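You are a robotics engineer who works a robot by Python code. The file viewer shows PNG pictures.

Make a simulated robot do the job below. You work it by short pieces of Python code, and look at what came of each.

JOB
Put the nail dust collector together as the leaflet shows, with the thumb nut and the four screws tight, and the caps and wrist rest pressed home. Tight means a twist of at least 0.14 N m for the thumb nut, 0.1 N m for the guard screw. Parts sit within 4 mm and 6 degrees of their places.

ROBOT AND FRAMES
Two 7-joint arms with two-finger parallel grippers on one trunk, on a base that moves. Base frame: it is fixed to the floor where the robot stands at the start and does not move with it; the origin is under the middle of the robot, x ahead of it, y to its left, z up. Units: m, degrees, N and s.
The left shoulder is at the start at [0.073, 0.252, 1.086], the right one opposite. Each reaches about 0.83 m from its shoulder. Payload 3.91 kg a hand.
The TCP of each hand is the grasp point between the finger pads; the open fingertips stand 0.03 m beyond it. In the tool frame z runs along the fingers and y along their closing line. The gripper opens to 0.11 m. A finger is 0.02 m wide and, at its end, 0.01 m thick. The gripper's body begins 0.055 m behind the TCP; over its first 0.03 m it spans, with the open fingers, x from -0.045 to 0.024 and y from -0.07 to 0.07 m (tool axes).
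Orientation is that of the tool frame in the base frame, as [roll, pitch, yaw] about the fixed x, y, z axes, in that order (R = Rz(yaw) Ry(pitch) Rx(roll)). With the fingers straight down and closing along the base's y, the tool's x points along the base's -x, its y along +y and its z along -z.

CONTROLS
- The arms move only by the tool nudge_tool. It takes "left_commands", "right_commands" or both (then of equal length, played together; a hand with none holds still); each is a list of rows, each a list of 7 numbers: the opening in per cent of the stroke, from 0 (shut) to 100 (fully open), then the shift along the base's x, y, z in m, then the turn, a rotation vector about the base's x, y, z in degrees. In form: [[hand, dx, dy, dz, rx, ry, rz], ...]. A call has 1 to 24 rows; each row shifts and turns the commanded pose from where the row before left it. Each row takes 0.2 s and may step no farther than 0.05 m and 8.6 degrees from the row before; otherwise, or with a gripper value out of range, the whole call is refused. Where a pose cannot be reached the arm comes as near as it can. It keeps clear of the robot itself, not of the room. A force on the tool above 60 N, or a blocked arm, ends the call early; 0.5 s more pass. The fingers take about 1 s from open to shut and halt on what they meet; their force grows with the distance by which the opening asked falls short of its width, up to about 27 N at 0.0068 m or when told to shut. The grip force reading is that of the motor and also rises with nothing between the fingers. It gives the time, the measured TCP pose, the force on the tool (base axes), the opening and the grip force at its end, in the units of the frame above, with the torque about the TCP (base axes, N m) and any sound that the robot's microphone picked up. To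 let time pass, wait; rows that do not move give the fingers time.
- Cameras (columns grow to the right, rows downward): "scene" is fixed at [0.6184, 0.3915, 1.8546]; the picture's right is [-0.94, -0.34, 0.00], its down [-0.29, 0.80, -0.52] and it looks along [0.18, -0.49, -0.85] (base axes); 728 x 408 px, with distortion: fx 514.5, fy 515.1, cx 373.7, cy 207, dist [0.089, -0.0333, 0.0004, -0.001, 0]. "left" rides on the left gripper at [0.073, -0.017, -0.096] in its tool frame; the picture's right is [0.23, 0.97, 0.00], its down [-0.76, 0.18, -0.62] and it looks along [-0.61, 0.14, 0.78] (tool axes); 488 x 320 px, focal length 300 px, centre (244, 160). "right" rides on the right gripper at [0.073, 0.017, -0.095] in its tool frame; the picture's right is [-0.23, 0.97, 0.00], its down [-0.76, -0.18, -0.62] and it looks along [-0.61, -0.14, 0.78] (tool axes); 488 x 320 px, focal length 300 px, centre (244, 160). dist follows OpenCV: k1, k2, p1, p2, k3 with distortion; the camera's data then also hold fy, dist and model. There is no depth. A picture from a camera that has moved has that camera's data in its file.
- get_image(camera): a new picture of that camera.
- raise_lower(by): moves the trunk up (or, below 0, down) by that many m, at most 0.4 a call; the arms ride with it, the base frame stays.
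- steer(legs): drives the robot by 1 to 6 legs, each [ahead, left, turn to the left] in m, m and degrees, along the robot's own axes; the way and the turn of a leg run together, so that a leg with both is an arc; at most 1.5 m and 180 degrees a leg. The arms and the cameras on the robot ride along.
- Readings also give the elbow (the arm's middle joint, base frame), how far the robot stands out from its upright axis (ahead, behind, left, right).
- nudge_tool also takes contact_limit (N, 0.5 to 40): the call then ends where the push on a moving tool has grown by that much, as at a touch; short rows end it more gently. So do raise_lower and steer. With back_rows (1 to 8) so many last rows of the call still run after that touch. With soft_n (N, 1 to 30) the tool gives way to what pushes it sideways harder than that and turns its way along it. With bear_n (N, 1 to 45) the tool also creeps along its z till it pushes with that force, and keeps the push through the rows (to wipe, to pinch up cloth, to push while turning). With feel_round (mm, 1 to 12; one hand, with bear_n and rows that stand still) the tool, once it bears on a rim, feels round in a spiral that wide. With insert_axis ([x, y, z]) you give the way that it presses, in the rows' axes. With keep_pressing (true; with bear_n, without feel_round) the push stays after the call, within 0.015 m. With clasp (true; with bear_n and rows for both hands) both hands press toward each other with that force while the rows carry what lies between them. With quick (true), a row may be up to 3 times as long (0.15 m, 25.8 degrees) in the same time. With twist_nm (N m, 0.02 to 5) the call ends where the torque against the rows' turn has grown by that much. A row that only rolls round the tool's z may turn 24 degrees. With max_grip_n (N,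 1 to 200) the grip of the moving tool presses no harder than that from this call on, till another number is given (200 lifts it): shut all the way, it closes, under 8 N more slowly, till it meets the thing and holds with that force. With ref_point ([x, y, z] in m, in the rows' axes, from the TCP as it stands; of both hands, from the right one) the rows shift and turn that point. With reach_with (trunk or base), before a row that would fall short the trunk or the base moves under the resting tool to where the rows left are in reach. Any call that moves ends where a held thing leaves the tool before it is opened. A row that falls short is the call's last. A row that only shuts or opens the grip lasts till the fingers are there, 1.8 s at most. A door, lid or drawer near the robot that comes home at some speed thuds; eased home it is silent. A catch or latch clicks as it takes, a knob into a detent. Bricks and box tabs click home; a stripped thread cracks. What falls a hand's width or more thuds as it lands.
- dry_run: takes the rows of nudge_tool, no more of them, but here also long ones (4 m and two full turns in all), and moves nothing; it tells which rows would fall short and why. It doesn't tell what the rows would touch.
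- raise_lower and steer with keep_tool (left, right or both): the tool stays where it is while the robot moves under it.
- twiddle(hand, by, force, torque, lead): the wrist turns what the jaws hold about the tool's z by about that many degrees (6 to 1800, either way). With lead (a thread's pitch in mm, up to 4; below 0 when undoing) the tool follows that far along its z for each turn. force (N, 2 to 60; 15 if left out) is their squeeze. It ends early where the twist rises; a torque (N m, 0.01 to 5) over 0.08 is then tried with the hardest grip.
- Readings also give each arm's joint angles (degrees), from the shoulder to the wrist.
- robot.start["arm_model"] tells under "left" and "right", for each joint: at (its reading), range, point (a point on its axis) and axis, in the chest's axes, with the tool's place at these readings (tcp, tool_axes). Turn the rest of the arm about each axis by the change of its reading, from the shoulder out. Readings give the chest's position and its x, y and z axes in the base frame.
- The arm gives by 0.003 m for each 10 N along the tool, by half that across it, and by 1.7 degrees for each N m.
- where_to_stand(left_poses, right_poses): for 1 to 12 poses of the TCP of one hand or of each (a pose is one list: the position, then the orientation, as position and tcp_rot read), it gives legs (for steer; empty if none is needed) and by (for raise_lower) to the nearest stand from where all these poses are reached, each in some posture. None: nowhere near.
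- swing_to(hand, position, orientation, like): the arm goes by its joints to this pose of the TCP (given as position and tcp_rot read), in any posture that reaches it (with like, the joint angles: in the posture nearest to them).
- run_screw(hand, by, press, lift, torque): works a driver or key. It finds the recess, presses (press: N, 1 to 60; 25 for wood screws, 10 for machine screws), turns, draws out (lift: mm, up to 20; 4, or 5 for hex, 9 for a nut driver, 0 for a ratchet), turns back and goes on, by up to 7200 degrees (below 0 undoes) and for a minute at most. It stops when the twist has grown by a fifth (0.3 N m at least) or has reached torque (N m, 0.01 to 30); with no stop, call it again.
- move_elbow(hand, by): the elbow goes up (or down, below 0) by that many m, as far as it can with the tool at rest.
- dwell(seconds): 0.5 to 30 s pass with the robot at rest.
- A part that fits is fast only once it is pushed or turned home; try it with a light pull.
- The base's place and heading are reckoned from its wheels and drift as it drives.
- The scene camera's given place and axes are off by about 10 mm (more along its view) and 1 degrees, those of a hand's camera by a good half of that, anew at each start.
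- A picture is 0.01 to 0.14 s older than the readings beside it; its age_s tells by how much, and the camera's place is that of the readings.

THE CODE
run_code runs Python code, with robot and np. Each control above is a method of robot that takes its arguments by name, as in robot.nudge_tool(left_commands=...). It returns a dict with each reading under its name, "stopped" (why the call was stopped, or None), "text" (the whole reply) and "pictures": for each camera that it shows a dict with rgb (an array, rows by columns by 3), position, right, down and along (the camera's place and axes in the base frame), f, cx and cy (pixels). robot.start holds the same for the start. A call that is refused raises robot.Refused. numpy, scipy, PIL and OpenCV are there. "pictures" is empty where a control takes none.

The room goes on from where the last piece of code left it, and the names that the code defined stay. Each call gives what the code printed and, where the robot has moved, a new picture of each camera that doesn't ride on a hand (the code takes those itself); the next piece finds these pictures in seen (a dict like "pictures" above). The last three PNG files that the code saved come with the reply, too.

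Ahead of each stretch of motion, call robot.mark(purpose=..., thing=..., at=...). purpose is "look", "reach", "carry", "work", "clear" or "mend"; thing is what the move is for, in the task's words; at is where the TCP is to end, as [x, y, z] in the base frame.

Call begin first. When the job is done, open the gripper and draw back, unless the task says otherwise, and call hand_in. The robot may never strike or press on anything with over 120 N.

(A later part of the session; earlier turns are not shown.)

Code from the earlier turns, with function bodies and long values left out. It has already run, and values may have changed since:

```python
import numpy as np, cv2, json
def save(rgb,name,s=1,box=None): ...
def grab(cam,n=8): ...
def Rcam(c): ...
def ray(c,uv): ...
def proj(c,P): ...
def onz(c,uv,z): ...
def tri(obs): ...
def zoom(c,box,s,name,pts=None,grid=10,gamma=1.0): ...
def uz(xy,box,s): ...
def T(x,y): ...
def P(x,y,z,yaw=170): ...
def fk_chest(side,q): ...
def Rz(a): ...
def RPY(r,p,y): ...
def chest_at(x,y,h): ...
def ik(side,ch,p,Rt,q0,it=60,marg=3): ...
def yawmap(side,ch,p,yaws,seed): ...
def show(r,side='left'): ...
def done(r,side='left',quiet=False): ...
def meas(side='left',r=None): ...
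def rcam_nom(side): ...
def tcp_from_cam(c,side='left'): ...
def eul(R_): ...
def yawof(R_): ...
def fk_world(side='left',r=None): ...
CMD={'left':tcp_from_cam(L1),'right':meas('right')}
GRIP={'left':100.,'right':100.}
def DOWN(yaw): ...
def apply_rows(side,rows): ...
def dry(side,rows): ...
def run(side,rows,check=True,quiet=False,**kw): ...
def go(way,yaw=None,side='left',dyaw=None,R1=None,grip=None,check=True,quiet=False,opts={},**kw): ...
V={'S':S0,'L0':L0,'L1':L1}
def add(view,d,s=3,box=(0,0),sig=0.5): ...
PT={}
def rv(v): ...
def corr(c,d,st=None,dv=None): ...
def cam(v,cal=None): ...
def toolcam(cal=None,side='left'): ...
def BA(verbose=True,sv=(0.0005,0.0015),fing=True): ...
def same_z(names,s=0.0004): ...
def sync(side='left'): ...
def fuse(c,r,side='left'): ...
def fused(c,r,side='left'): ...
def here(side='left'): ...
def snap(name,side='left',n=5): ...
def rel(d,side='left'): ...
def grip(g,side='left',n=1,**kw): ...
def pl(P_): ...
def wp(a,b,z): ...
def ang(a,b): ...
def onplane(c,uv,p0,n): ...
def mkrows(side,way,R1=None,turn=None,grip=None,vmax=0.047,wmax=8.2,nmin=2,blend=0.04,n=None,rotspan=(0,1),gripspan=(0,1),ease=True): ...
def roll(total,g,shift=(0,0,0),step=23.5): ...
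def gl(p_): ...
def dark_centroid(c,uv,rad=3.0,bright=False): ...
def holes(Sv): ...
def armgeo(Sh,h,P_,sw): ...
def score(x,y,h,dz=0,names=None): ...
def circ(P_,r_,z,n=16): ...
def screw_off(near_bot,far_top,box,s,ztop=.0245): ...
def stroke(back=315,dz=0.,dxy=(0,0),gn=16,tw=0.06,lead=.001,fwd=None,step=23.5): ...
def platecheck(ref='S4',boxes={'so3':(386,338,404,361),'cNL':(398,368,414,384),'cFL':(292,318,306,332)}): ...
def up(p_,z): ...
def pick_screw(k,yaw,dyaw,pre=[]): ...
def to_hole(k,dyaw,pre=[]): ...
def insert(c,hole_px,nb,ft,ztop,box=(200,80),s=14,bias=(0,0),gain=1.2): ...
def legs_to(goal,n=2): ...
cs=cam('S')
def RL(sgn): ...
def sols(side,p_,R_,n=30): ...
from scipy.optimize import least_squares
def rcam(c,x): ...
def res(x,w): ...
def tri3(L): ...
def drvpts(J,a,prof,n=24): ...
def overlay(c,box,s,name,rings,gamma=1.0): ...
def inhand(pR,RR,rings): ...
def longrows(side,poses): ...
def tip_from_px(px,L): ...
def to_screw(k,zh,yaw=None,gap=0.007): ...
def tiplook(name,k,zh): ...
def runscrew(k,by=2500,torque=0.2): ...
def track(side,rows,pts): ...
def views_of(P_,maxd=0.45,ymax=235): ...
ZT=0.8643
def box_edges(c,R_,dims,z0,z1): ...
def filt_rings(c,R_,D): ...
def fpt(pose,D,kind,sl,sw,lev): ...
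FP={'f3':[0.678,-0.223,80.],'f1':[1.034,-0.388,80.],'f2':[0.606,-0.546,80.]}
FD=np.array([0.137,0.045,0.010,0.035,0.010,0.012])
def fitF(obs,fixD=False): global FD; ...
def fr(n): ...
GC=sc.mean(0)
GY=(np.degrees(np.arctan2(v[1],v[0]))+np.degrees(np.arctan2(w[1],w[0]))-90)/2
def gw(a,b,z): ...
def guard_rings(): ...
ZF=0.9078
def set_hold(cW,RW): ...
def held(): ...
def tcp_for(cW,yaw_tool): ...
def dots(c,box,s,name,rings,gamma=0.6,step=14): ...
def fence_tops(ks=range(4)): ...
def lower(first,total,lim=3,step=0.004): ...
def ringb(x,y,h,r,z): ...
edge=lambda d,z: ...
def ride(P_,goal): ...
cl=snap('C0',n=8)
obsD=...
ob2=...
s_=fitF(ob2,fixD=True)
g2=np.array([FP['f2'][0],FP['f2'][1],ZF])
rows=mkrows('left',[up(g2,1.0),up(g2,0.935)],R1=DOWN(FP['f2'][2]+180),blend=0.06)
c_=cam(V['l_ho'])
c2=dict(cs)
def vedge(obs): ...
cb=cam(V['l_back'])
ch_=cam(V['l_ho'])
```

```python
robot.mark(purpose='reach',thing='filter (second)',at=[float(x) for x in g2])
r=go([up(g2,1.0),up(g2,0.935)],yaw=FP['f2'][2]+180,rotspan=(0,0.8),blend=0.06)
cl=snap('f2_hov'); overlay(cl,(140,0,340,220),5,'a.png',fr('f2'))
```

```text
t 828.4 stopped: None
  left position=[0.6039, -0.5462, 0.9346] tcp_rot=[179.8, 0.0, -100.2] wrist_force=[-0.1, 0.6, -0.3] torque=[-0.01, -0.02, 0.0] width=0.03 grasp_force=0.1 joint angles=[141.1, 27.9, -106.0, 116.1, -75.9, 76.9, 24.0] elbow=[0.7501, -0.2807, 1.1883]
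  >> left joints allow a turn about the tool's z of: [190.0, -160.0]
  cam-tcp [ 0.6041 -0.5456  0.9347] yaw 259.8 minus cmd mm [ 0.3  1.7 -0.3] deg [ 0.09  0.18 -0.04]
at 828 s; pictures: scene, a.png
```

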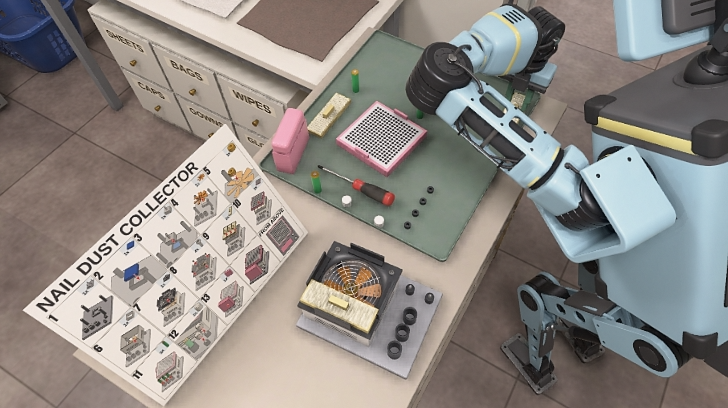

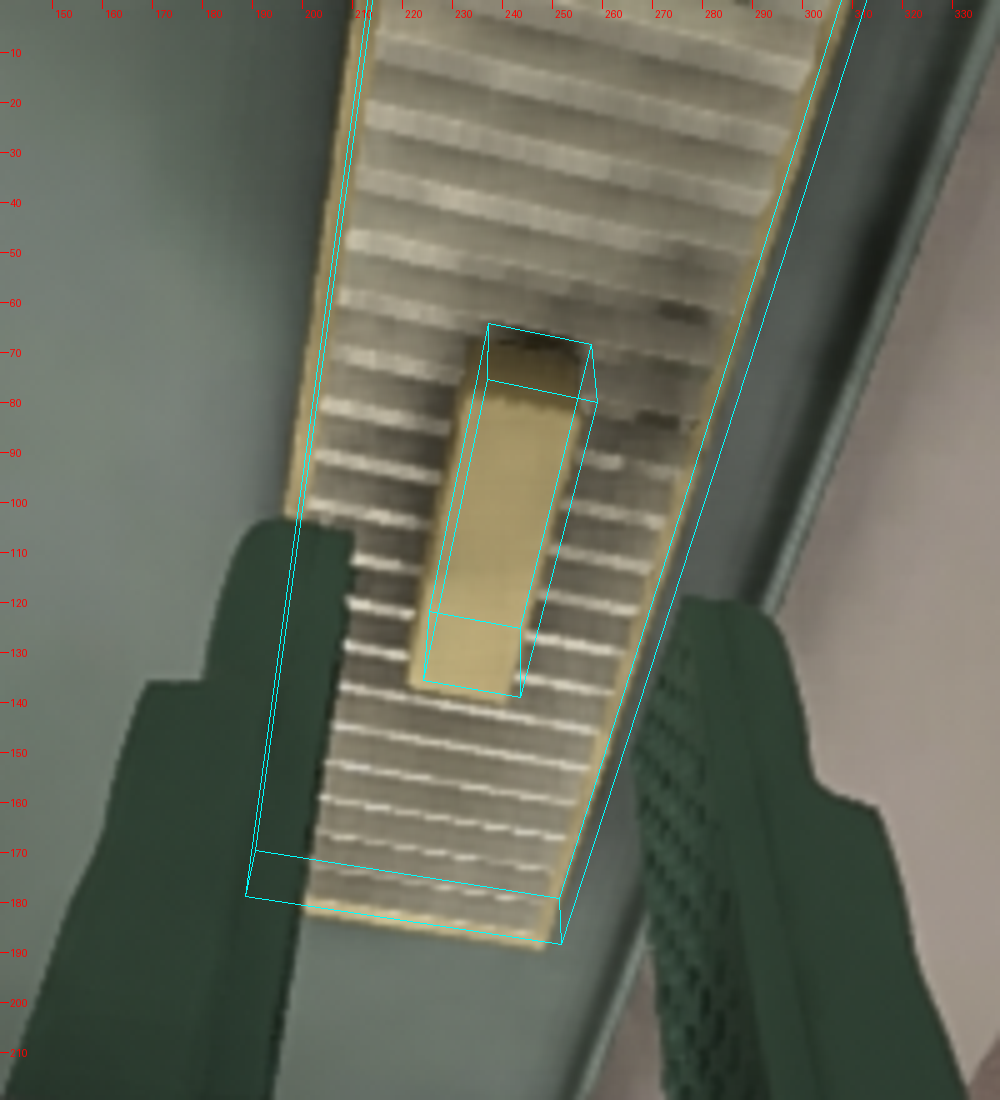

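```python
FD[4]=0.012
ob2=[('f2',cl,'t',-1,-1,1,(231.5,77.5)),('f2',cl,'t',-1,1,1,(256.3,81.8)),('f2',cl,'t',1,-1,1,(221,137)),('f2',cl,'t',1,1,1,(240.7,140)),('f2',cl,'b',1,1,1,(248.2,189.5))]
s_=fitF(ob2,fixD=True); print(s_.fun[:-6].round(1))
g2=np.array([FP['f2'][0],FP['f2'][1],ZF+0.001]); d=g2-here('left')[0]
r=go([CMD['left'][0]+d*[1,1,0.4],CMD['left'][0]+d],vmax=0.012)
r=grip(0,n=1,max_grip_n=18)
cl=snap('f2_grip'); overlay(cl,(140,0,340,235),4.6,'a.png',fr('f2'))
```

```text
{'f2': [0.6057, -0.5463, 79.695]} [138.7  45.4   9.9  36.4  12.   14.6] rms 0.47
[ 0.8 -0.3 -0.4  0.2 -0.9 -0.2  0.1  0.5  0.5 -0.1]
t 829.6 stopped: None
  left position=[0.6044, -0.5466, 0.9084] tcp_rot=[179.8, 0.0, -100.3] wrist_force=[-0.1, -0.7, 0.5] torque=[-0.03, -0.02, 0.0] width=0.03 grasp_force=0.1 joint angles=[139.3, 27.2, -108.7, 116.1, -78.8, 74.1, 24.6] elbow=[0.7507, -0.2884, 1.1765]
  >> left joints allow a turn about the tool's z of: [190.0, -170.0]
  cam-tcp [ 0.6048 -0.5472  0.9085] yaw 259.7 minus cmd mm [-0.6  0.9 -0.6] deg [ 0.09  0.18 -0.1 ]
t 830.8 stopped: None
  left position=[0.6047, -0.5465, 0.9085] tcp_rot=[179.8, -0.1, -100.3] wrist_force=[0.2, 0.0, 0.1] torque=[-0.02, -0.01, -0.04] width=0.011 grasp_force=16.9 joint angles=[139.3, 27.2, -108.6, 116.1, -78.8, 74.1, 24.6] elbow=[0.7507, -0.2884, 1.1765]
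  >> left joints allow a turn about the tool's z of: [190.0, -170.0]
  cam-tcp [ 0.605  -0.5472  0.9087] yaw 259.7 minus cmd mm [-0.4  0.8 -0.4] deg [ 0.02  0.18 -0.1 ]
at 831 s; pictures: scene, a.png
```

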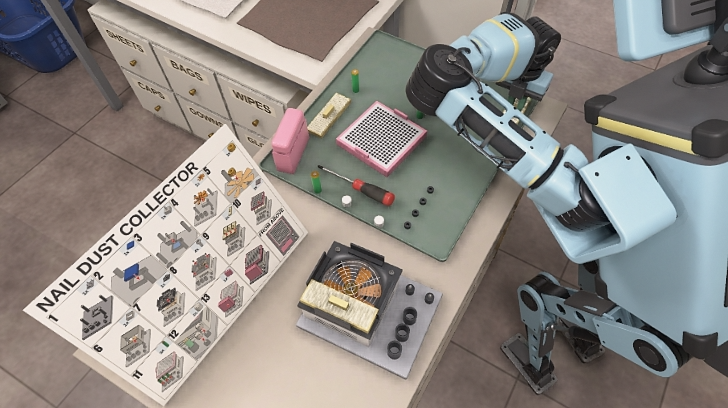

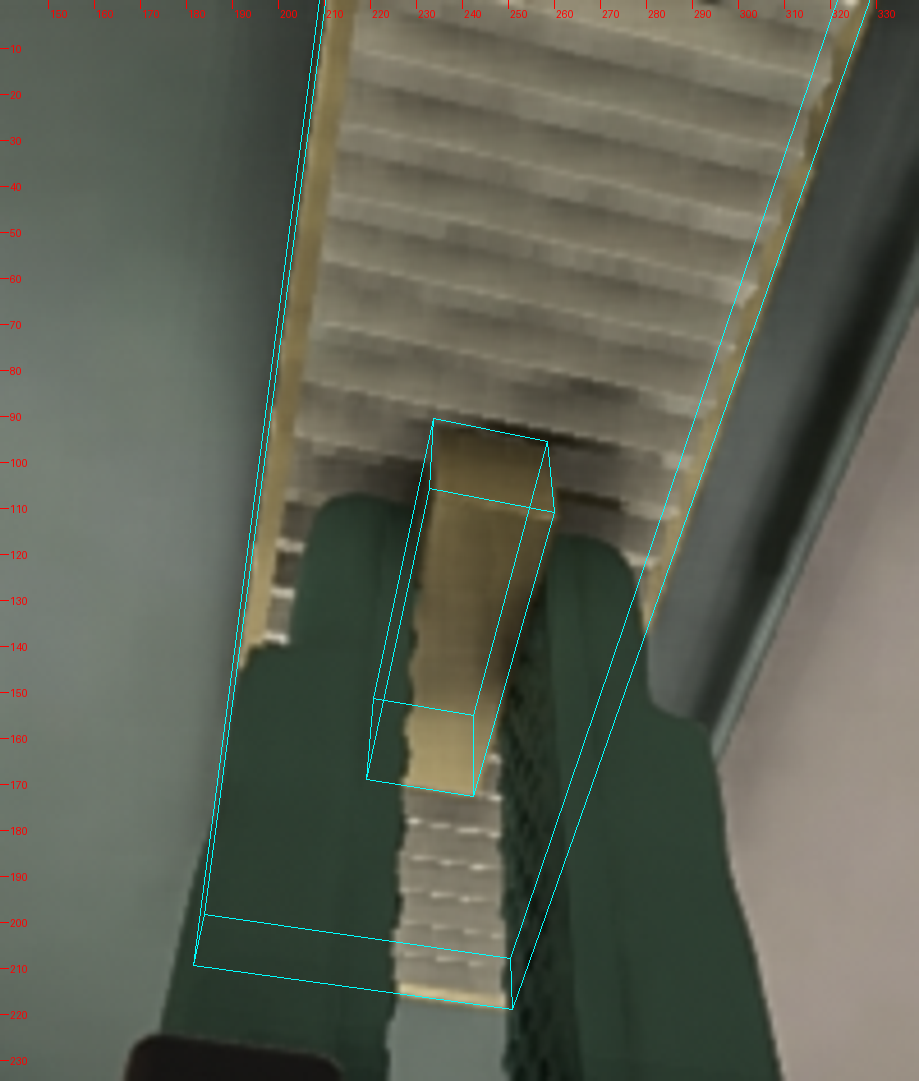

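```python
HOLD=set_hold(np.array([FP['f2'][0]-0.0004,FP['f2'][1],ZT]),Rz(FP['f2'][2])); print(HOLD[0],eul(HOLD[1]))
GC0=GC.copy(); GY0=GY; GC=GC0+np.array([-0.001,-0.0025])
tgt=tcp_for(gw(0,-0.0005,0.9715),360+GY); print(tgt)
robot.mark(purpose='carry',thing='filter (second)',at=[float(x) for x in up(tgt,0.994)])
r=go([up(g2,1.0),np.array([0.80,-0.33,1.025]),up(tgt,1.028),tgt],dyaw=(360+GY-yawof(CMD['left'][1])),rotspan=(0.12,0.9),blend=0.12)
cl=snap('f2_over',n=8); cF,RF=held()
overlay(cl,(60,0,488,240),2.5,'a.png',fence_tops()+filt_rings(cF,RF,FD)[:2]+filt_rings(gw(0,0.0461,0.9485),Rz(GY),FD)[1:2],gamma=0.6)
print(Rz(-GY)@(cF-np.r_[GC,0]))
```

```text
[-0.0009 -0.0003  0.0444] [ 179.8176    0.0136 -179.9594]
[0.7996 0.0445 1.0159]
t 835.3 stopped: None
  left position=[0.7993, 0.0453, 1.0162] tcp_rot=[-179.8, 0.0, -5.4] wrist_force=[-0.3, 0.5, 0.9] torque=[0.01, 0.02, 0.03] width=0.011 grasp_force=16.7 joint angles=[105.7, 124.5, -64.6, 103.3, -78.9, 100.7, 16.7] elbow=[0.5108, 0.1264, 1.143]
  >> left joints allow a turn about the tool's z of: [190.0, -160.0]
  cam-tcp [0.7999 0.0456 1.0167] yaw 354.7 minus cmd mm [0.4 1.2 0.8] deg [ 0.25 -0.   -0.02]
[0.0002 0.0009 0.9723]
at 835 s; pictures: scene, a.png
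```

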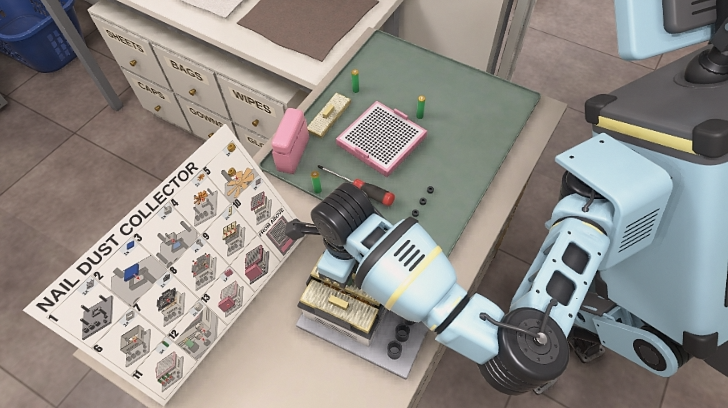

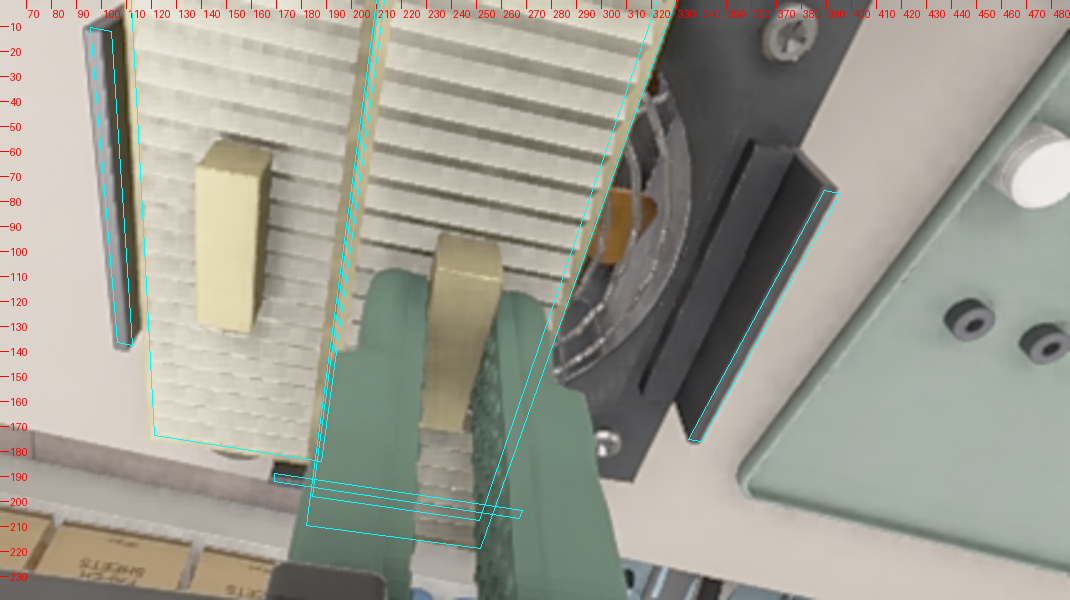

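```python
f3r=filt_rings(gw(0,0.0461,0.9485),Rz(GY),FD)
dots(cl,(85,0,215,200),5.5,'a.png',fence_tops()+[f3r[1],f3r[7]])
dots(cl,(300,50,410,200),7,'b.png',fence_tops())
print(proj(cl,np.array([gw(-0.0572,-0.0575,0.946),gw(0.0572,-0.0575,0.946)])))
```

```text
[[300.9722 177.7772]
 [374.6055  15.1338]]
at 835 s; pictures: a.png, b.png
```

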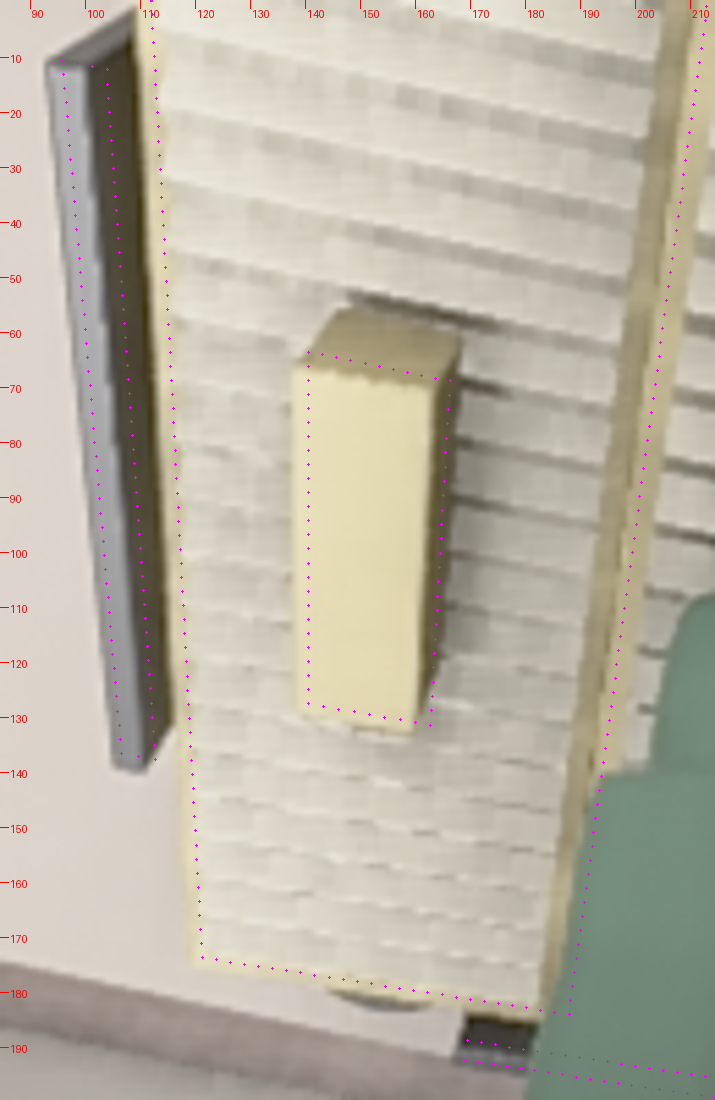

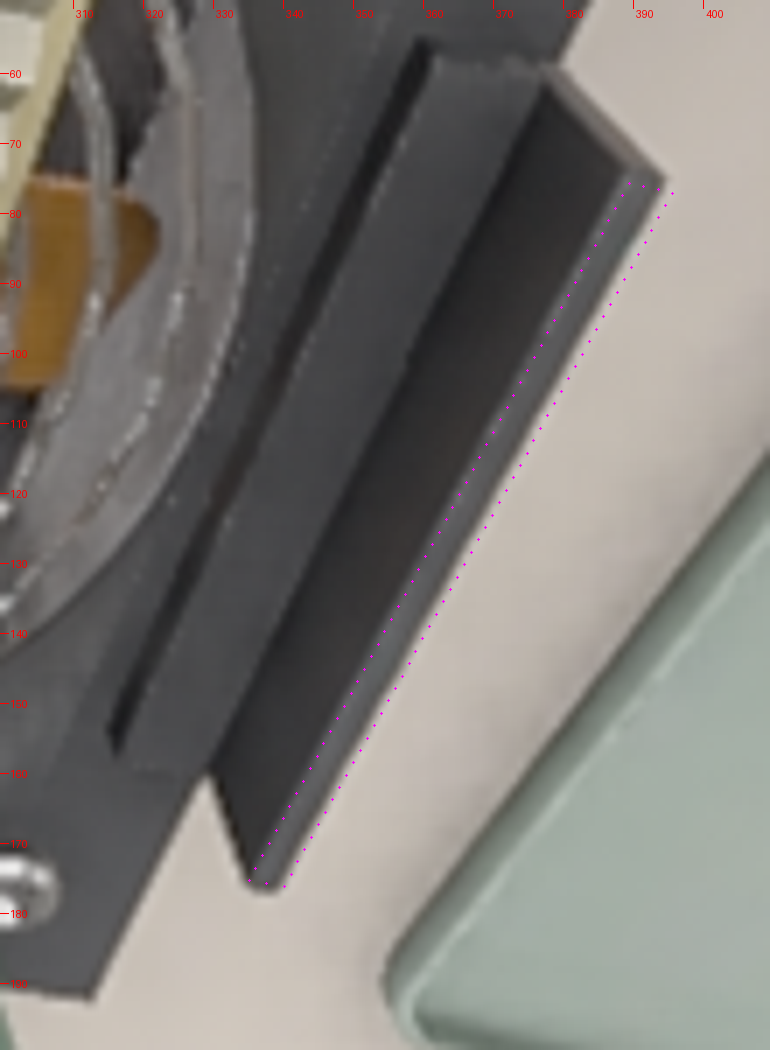

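```python
def fitG(obs,prior=True):
    def res(x):
        return np.concatenate([proj(c_,np.array([x[0],x[1],0])+Rz(x[2])@np.array([a*(1 if abs(a)>0.06 else x[4]/0.035) if abs(a)<0.06 else a,b*(x[4]/0.035) if abs(b)<0.06 else b,z+x[3]]))[0]-px for c_,(a,b,z),px in obs]+[[x[3]/0.002,(x[4]-0.0355)/0.001]])
    s_=least_squares(res,[GC[0],GC[1],GY,0,0.035],x_scale=[.001,.001,1,.001,.001]); print(np.round(s_.x,4),s_.fun.round(1)); return s_.x
zf=0.9645
obsG=[(cl,(0.035,0.074,zf),(92.5,10.3)),(cl,(0.035,0.0705,zf),(100.2,11.6)),(cl,(-0.035,0.074,zf),(105,139)),(cl,(-0.035,0.0705,zf),(111,140)),
(cl,(0.035,-0.0705,zf),(388.5,74.3)),(cl,(0.035,-0.074,zf),(394.7,75.2)),(cl,(-0.035,-0.0705,zf),(334.3,176.3)),(cl,(-0.035,-0.074,zf),(339,177.3)),
(cl,(-0.0705,0.035,zf),(167.3,190)),(cl,(-0.074,0.035,zf),(166.8,193))]
x=fitG(obsG); GC=x[:2].copy(); GY=x[2]; DZ=x[3]
def gl(P_): return Rz(-GY)@(np.array(P_)-np.r_[GC,0])
print('held',gl(cF),'yaw',yawof(RF)-GY)
for px in [(137.7,65.5),(163.3,69.8),(138,129),(159.7,132.5)]: print(gl(onz(cl,px,0.9485+0.0245+DZ)).round(4))
print(gl(onz(cl,(119.3,174.7),0.9585+DZ)).round(4))
```

```text
[ 0.7986  0.0464 -4.8584  0.0007  0.0357] [-0.2 -0.1  0.2  0.3 -0.1 -0.1  0.  -0.1  0.1 -0.3  0.2  0.2 -0.4  0.1 -0.1 -0.1  0.  -0.3  0.3  0.2  0.4  0.2]
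held [ 0.0005 -0.0002  0.9723] yaw 179.56341539593112
[0.0178 0.0521 0.9737]
[0.0182 0.0402 0.9737]
[-0.0184  0.0523  0.9737]
[-0.0183  0.0407  0.9737]
[-0.0691  0.0692  0.9592]
at 835 s; pictures: none, as the robot has not moved
```

```python
def lower(first,total,lim=3,step=0.004,dyaw=0.0,fine=0.005):
    g=GRIP['left']; rows=[[g,float(first[0]),float(first[1]),-0.002,0,0,float(dyaw)]]
    n=int(np.ceil((total-0.002-0.003)/step)); rows+=[[g,0,0,-(total-0.005)/n,0,0,0]]*n+[[g,0,0,-0.0015,0,0,0]]*int(np.ceil((0.003+fine)/0.0015))
    return run('left',rows,contact_limit=lim)
r=lower(Rz(GY)@[-0.0003,-0.0004,0],0.9723-0.9497,dyaw=0.44)
cF,RF=held(); print('filter in guard frame',gl(cF),yawof(RF)-GY)
cl=snap('f2_down'); overlay(cl,(60,0,488,240),2.5,'a.png',fence_tops()+filt_rings(cF,RF,FD)[1:2],gamma=0.6)
```

```text
t 837.7 stopped: stopped in row 10 (left hand): the force on the tool changed by as much as was asked; the commanded pose now lies on the row's line, as far along as the tool got
  left position=[0.7991, 0.0447, 0.9936] tcp_rot=[-179.8, 0.0, -4.6] wrist_force=[-0.4, 0.4, 0.4] torque=[0.02, 0.01, -0.05] width=0.011 grasp_force=17.1 joint angles=[102.2, 126.1, -66.9, 104.8, -77.7, 94.8, 16.8] elbow=[0.5046, 0.1283, 1.1511]
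  >> left joints allow a turn about the tool's z of: [190.0, -160.0] | stopped in row 10 (left hand): the force on the tool changed by as much as was asked; the commanded pose now lies on the row's line, as far along as the tool got
  cam-tcp [0.8    0.0438 0.9937] yaw 355.3 minus cmd mm [ 0.7 -0.3  6.4] deg [ 0.2  -0.04  0.14]
filter in guard frame [ 0.0007 -0.0021  0.9493] 180.1598833603862
at 838 s; pictures: scene, a.png
```

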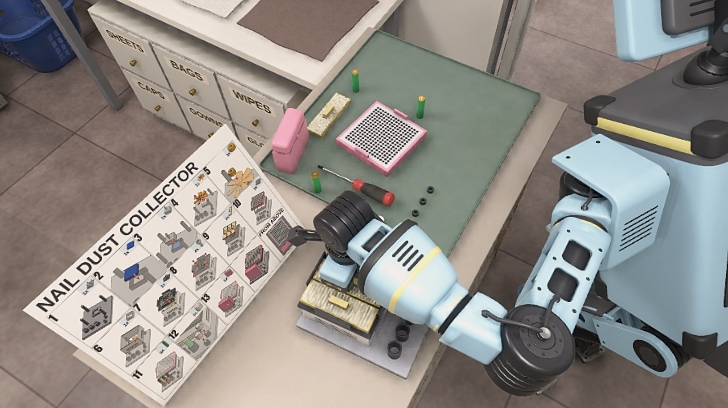

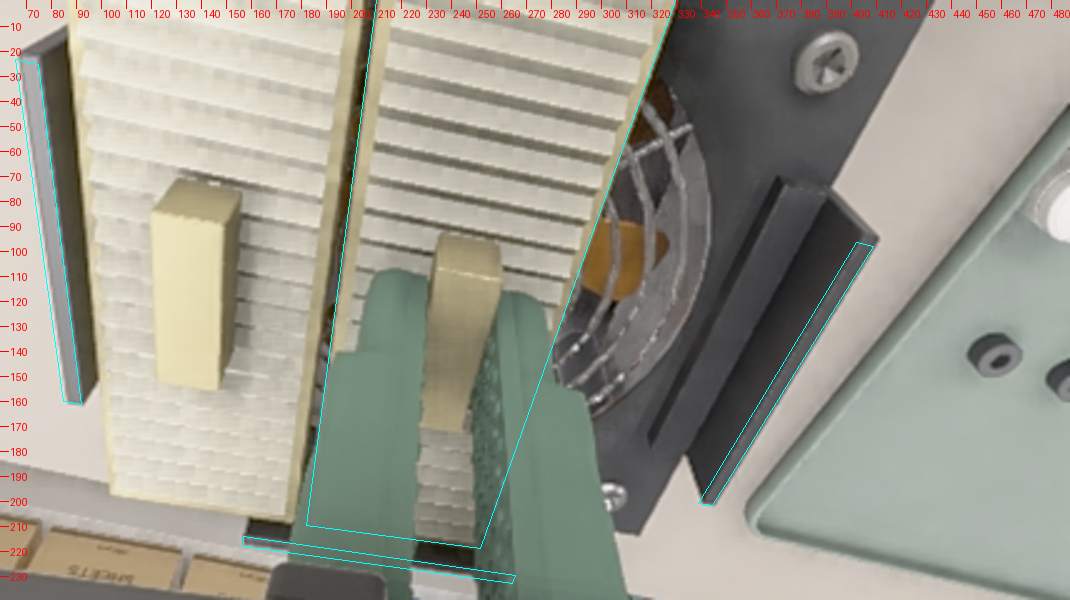

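```python
d=Rz(GY)@[-0.0005,0.0024,0]
r=run('left',[[0.,float(d[0]/2),float(d[1]/2),0.0002,0,0,0]]*2,contact_limit=4)
cF,RF=held(); print('filter in guard frame',gl(cF),yawof(RF)-GY)
cl=snap('f2_down2'); overlay(cl,(60,0,488,240),2.5,'a.png',fence_tops()+filt_rings(cF,RF,FD)[1:2],gamma=0.6)
```

```text
t 838.3 stopped: None
  left position=[0.7987, 0.0456, 0.9948] tcp_rot=[-179.8, 0.0, -4.8] wrist_force=[0.0, 0.8, 0.5] torque=[-0.01, 0.0, 0.01] width=0.011 grasp_force=16.7 joint angles=[102.2, 126.3, -66.9, 104.6, -77.6, 94.9, 16.4] elbow=[0.5022, 0.1316, 1.1516]
  >> left joints allow a turn about the tool's z of: [190.0, -160.0]
  cam-tcp [0.7989 0.0455 0.9953] yaw 355.2 minus cmd mm [-0.8 -0.7  1.2] deg [ 0.01  0.03 -0.12]
filter in guard frame [-0.0005 -0.0004  0.9509] 180.0396747056452
at 838 s; pictures: scene, a.png
```

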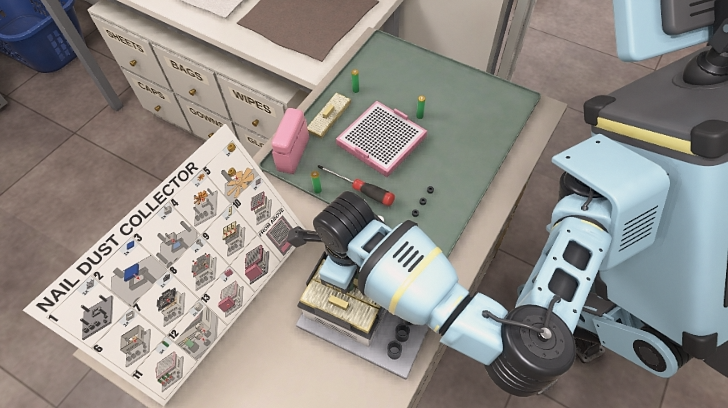

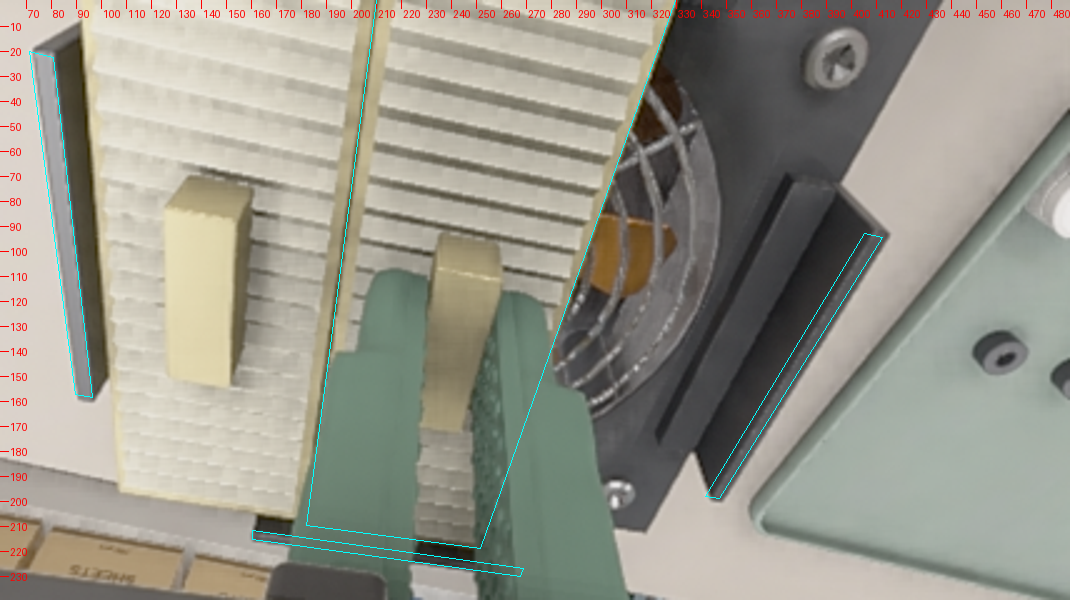

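```python
DR=np.array([-0.0012,-0.002,0])
FP['f1']=np.array([1.0357+DR[0],-0.3904+DR[1],80.5]); g1=np.array([FP['f1'][0],FP['f1'][1],ZF])
p0=CMD['left'][0]
rows=mkrows('left',[up(p0,1.035),np.array([0.90,-0.33,1.02]),up(g1,0.985),up(g1,0.935)],R1=DOWN(FP['f1'][2]+180),rotspan=(0.1,0.85),blend=0.06,grip=28)
print(len(rows),dry('left',rows)); print(np.round(track('left',rows,[(0,0,0.03)]),3))
for z in (0.98,1.0,1.02): print(z,robot.dry_run(left_commands=longrows('left',[((0.9,-0.33,1.02),DOWN(300)),(up(g1,z),DOWN(260.5))]))['text'])
```

```text
19 every row is in reach
[[ 0.8    0.046  0.972]
 [ 0.801  0.04   0.993]
 [ 0.811  0.005  1.003]
 [ 0.821 -0.033  1.002]
 [ 0.831 -0.07   1.   ]
 [ 0.841 -0.108  0.999]
 [ 0.851 -0.145  0.997]
 [ 0.861 -0.183  0.996]
 [ 0.871 -0.22   0.994]
 [ 0.881 -0.258  0.993]
 [ 0.893 -0.294  0.991]
 [ 0.914 -0.326  0.986]
 [ 0.943 -0.35   0.979]
 [ 0.978 -0.366  0.97 ]
 [ 1.011 -0.381  0.958]
 [ 1.032 -0.391  0.937]
 [ 1.034 -0.392  0.917]
 [ 1.034 -0.392  0.907]
 [ 1.034 -0.392  0.905]]
0.98 every row is in reach
1.0 every row is in reach
1.02 every row is in reach
at 838 s; pictures: scene
```

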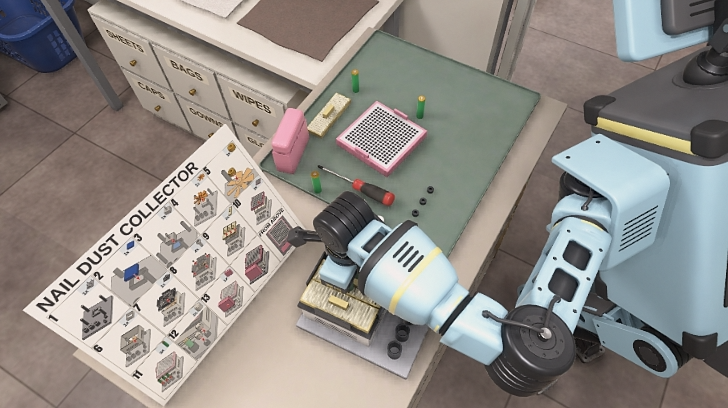

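```python
robot.mark(purpose='clear',thing='filter (second)',at=[float(x) for x in up(p0,1.035)])
r=run('left',[[0.,0,0,-0.0007,0,0,0],[25.,0,0,0,0,0,0]],check=False,quiet=True)
robot.mark(purpose='reach',thing='filter (third)',at=[float(x) for x in g1])
r=go([up(p0,1.035),np.array([0.90,-0.33,1.02]),up(g1,0.985),up(g1,0.935)],yaw=FP['f1'][2]+180,rotspan=(0.1,0.85),blend=0.06,grip=28)
cl=snap('f1_hov'); overlay(cl,(140,0,340,220),5,'a.png',fr('f1'))
V['S9']=grab('scene',8); c2=dict(cs); c2['rgb']=V['S9']['rgb']; zoom(c2,(285,230,425,360),7,'b.png',grid=20)
```

```text
t 843.6 stopped: None
  left position=[1.0332, -0.392, 0.936] tcp_rot=[179.6, 0.2, -99.9] wrist_force=[0.0, 0.0, -0.6] torque=[-0.02, 0.02, -0.01] width=0.0308 grasp_force=0.0 joint angles=[119.9, 39.0, -75.7, 37.4, -101.5, 98.2, -62.1] elbow=[0.7732, -0.2279, 1.0907]
  >> left joints allow a turn about the tool's z of: [110.0, -230.0]
  cam-tcp [ 1.0336 -0.3918  0.9358] yaw 260.2 minus cmd mm [-0.9  0.6  0.8] deg [ 0.26  0.26 -0.35]
at 844 s; pictures: scene, a.png, b.png
```

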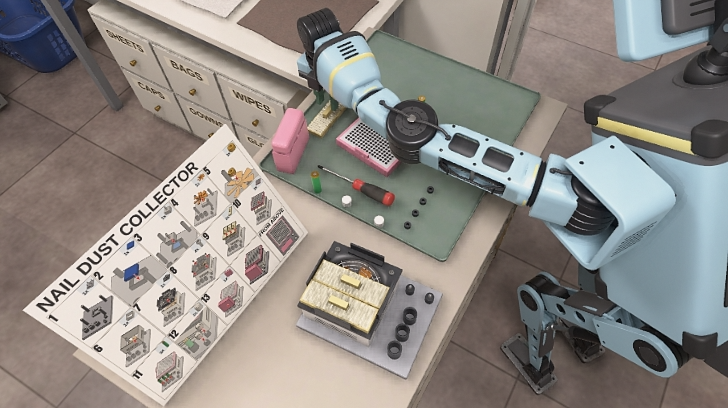

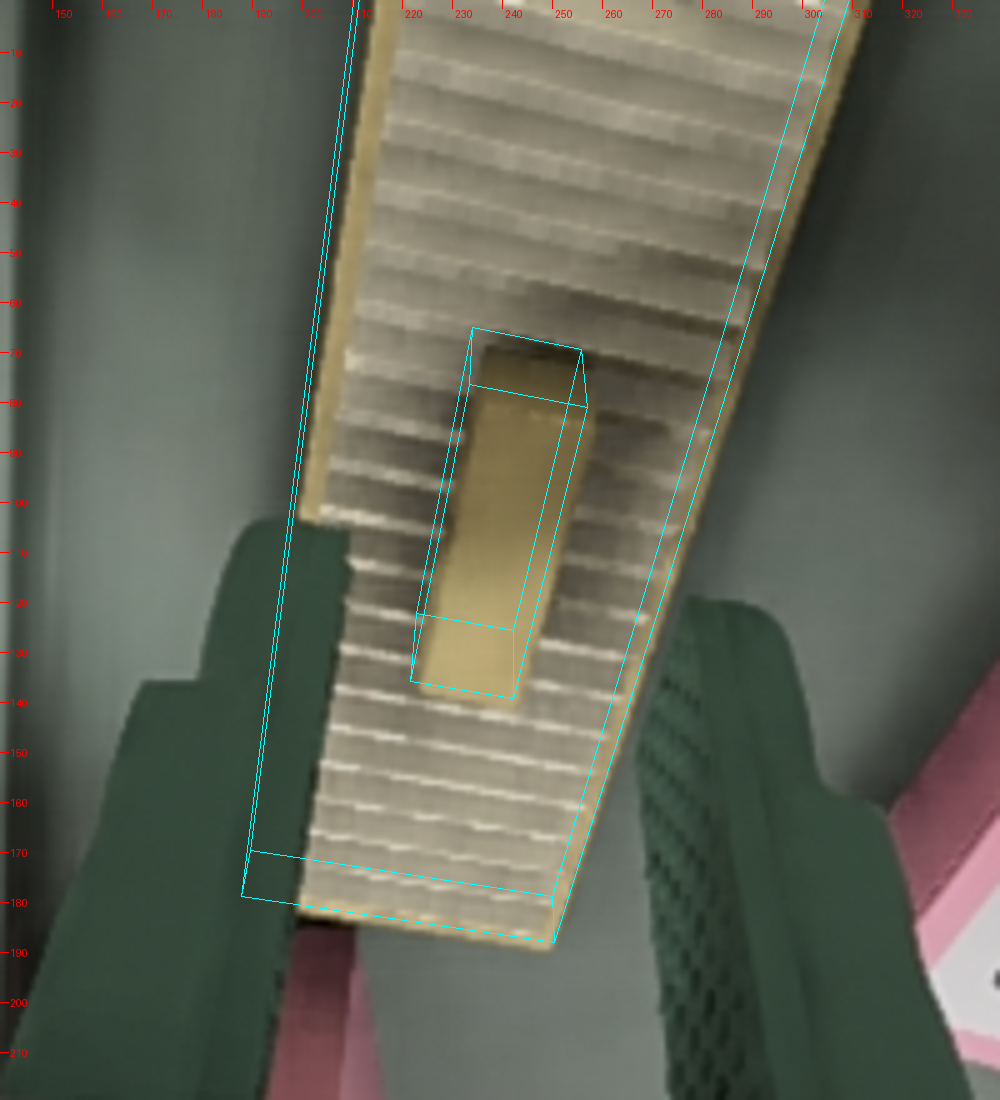

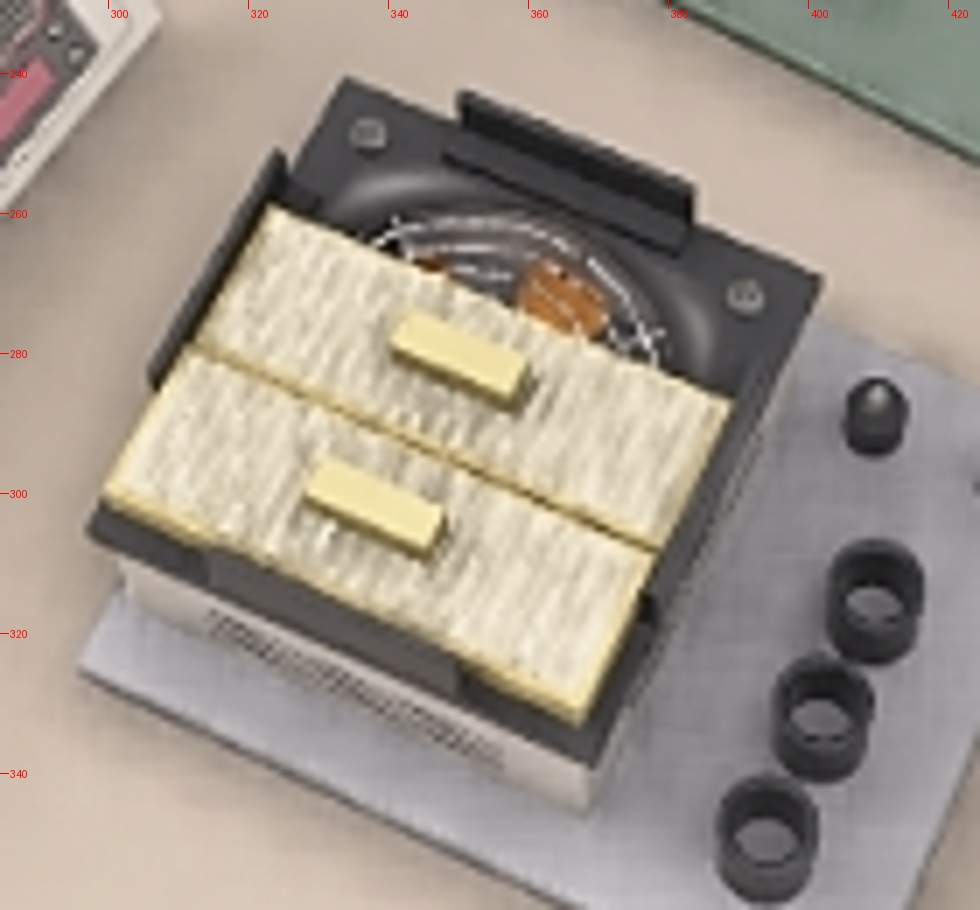

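```python
ob=[('f1',cl,'t',-1,-1,1,(234.5,78.7)),('f1',cl,'t',-1,1,1,(258.8,83.5)),('f1',cl,'t',1,-1,1,(223.3,137.8)),('f1',cl,'t',1,1,1,(243,141)),('f1',cl,'b',1,1,1,(250,189.5))]
s_=fitF(ob,fixD=True); print(s_.fun[:-6].round(1))
g1=np.array([FP['f1'][0],FP['f1'][1],ZF+0.0008]); d=g1-here('left')[0]
r=go([CMD['left'][0]+d*[1,1,0.4],CMD['left'][0]+d],vmax=0.012)
r=grip(0,n=1,max_grip_n=18)
cl=snap('f1_grip'); overlay(cl,(140,0,340,235),4.6,'a.png',fr('f1'))
```

```text
{'f1': [1.0338, -0.3911, 79.9875]} [138.7  45.4   9.9  36.4  12.   14.6] rms 0.35
[ 0.6  0.1 -0.3  0.1 -0.7 -0.2  0.1  0.1  0.3 -0.2]
t 844.9 stopped: None
  left position=[1.0352, -0.3901, 0.9092] tcp_rot=[179.7, 0.2, -99.9] wrist_force=[0.1, -0.1, 0.9] torque=[0.03, -0.02, 0.03] width=0.0308 grasp_force=0.0 joint angles=[117.1, 39.7, -75.7, 38.7, -101.2, 95.6, -61.5] elbow=[0.7755, -0.2244, 1.0766]
  >> left joints allow a turn about the tool's z of: [110.0, -230.0]
  cam-tcp [ 1.034  -0.3909  0.9095] yaw 260.2 minus cmd mm [-0.6  0.8  1.8] deg [ 0.23  0.17 -0.32]
t 846.1 stopped: None
  left position=[1.0351, -0.3902, 0.9093] tcp_rot=[179.8, 0.3, -99.5] wrist_force=[-0.9, -0.4, 0.5] torque=[0.03, 0.01, 0.06] width=0.0112 grasp_force=16.1 joint angles=[117.1, 39.8, -75.6, 38.8, -101.2, 95.6, -61.1] elbow=[0.7778, -0.2234, 1.0772]
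  >> left joints allow a turn about the tool's z of: [110.0, -230.0]
  cam-tcp [ 1.0341 -0.3907  0.909 ] yaw 260.6 minus cmd mm [-0.6  0.9  1.2] deg [0.23 0.18 0.06]
at 846 s; pictures: scene, a.png
```

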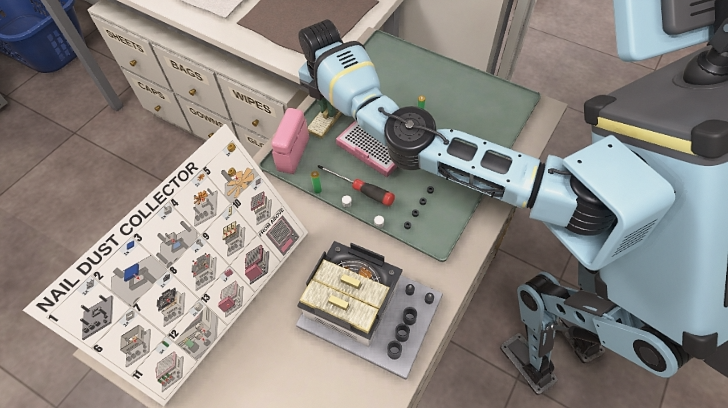

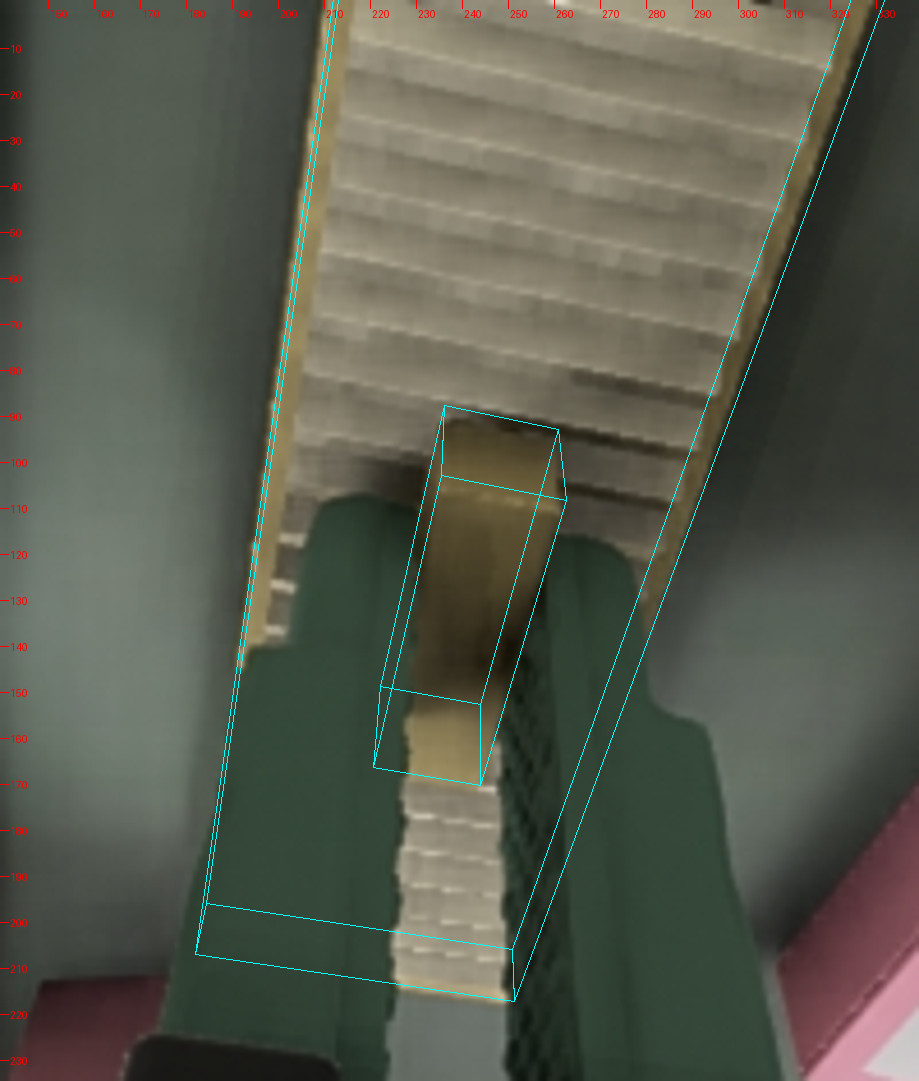

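```python
HOLD=(np.array([0.0002,-0.0003,0.0445]),np.diag([-1.,1,-1]))
tgt=tcp_for(gw(0,-0.0465,0.9715),360+GY); print(tgt)
robot.mark(purpose='carry',thing='filter (third)',at=[float(x) for x in up(tgt,0.994)])
r=go([up(g1,1.015),np.array([0.90,-0.28,1.025]),up(tgt,1.03),tgt],dyaw=(360+GY-yawof(CMD['left'][1])),rotspan=(0.2,0.9),blend=0.05)
cl=snap('f1_over',n=8); cF,RF=held()
f2r=filt_rings(gw(0,0.0,0.949),Rz(GY),FD)
dots(cl,(60,0,400,240),3.1,'a.png',fence_tops()+filt_rings(cF,RF,FD)[1:2]+[f2r[1],f2r[7]],gamma=0.7)
print(gl(cF),yawof(RF)-GY)
```

```text
[ 0.7944 -0.0003  1.016 ]
t 850.6 stopped: None
  left position=[0.7944, -0.0007, 1.0169] tcp_rot=[179.7, 0.2, -4.9] wrist_force=[-0.1, 0.5, -0.9] torque=[-0.01, -0.02, 0.02] width=0.0111 grasp_force=16.3 joint angles=[102.5, 123.5, -61.2, 109.6, -75.7, 99.1, 25.1] elbow=[0.5151, 0.1266, 1.1525]
  >> left joints allow a turn about the tool's z of: [200.0, -170.0]
  cam-tcp [ 0.7947 -0.0008  1.0168] yaw 355.2 minus cmd mm [ 0.4 -0.5  0.8] deg [-0.26  0.14  0.03]
[ 0.0003 -0.0472  0.9723] 180.0342036251044
at 851 s; pictures: scene, a.png
```

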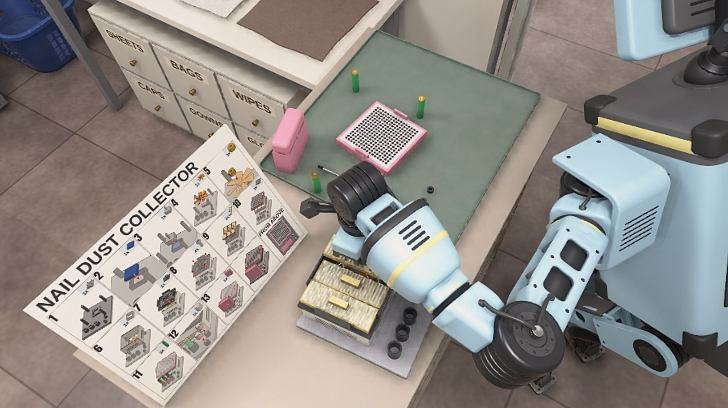

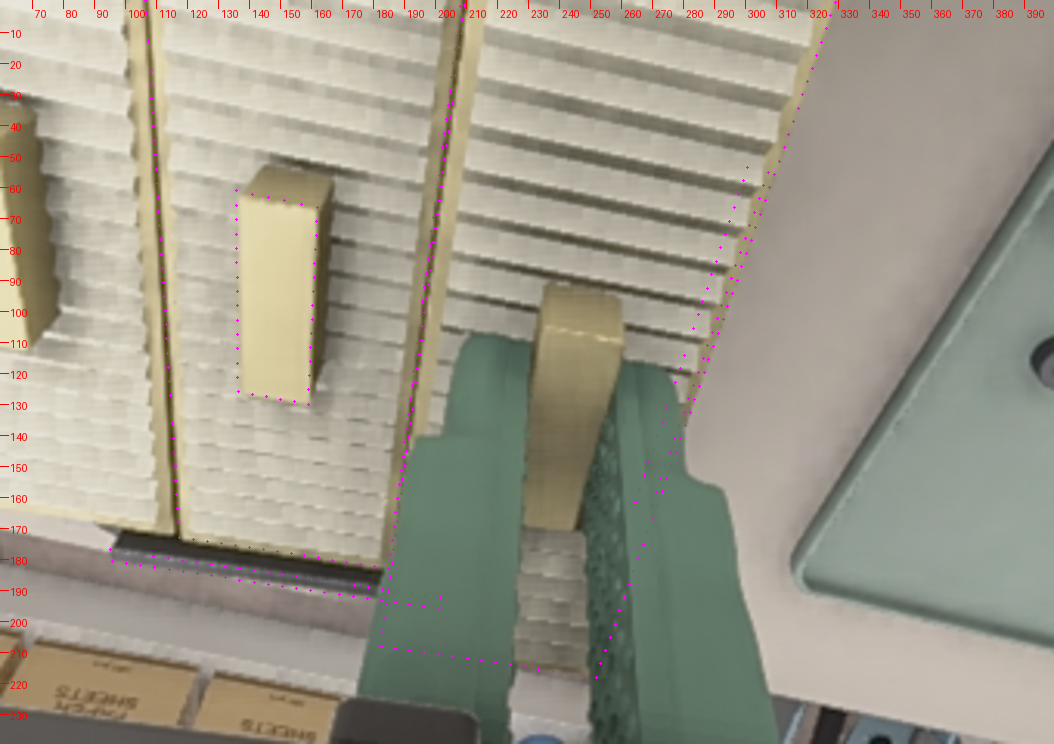

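```python
r=lower(Rz(GY)@[0,0.0004,0],0.9723-0.9497)
cF,RF=held(); print('filter in guard frame',gl(cF),yawof(RF)-GY)
cl=snap('f1_down'); dots(cl,(60,0,400,240),3.1,'a.png',fence_tops()+filt_rings(cF,RF,FD)[1:2],gamma=0.7)
```

```text
t 853.1 stopped: stopped in row 10 (left hand): the force on the tool changed by as much as was asked; the commanded pose now lies on the row's line, as far along as the tool got
  left position=[0.7933, 0.0005, 0.9944] tcp_rot=[179.8, 0.2, -4.9] wrist_force=[0.9, 0.9, 0.3] torque=[-0.02, 0.03, -0.01] width=0.0111 grasp_force=15.7 joint angles=[102.6, 124.2, -65.3, 111.0, -76.9, 95.1, 24.9] elbow=[0.5159, 0.1308, 1.1498]
  >> left joints allow a turn about the tool's z of: [200.0, -150.0] | stopped in row 10 (left hand): the force on the tool changed by as much as was asked; the commanded pose now lies on the row's line, as far along as the tool got
  cam-tcp [0.794  0.0001 0.9942] yaw 355.1 minus cmd mm [-0.4 -0.1  6.8] deg [-0.21  0.12 -0.01]
filter in guard frame [-0.0005 -0.0464  0.9497] 179.98860724908724
at 853 s; pictures: scene, a.png
```

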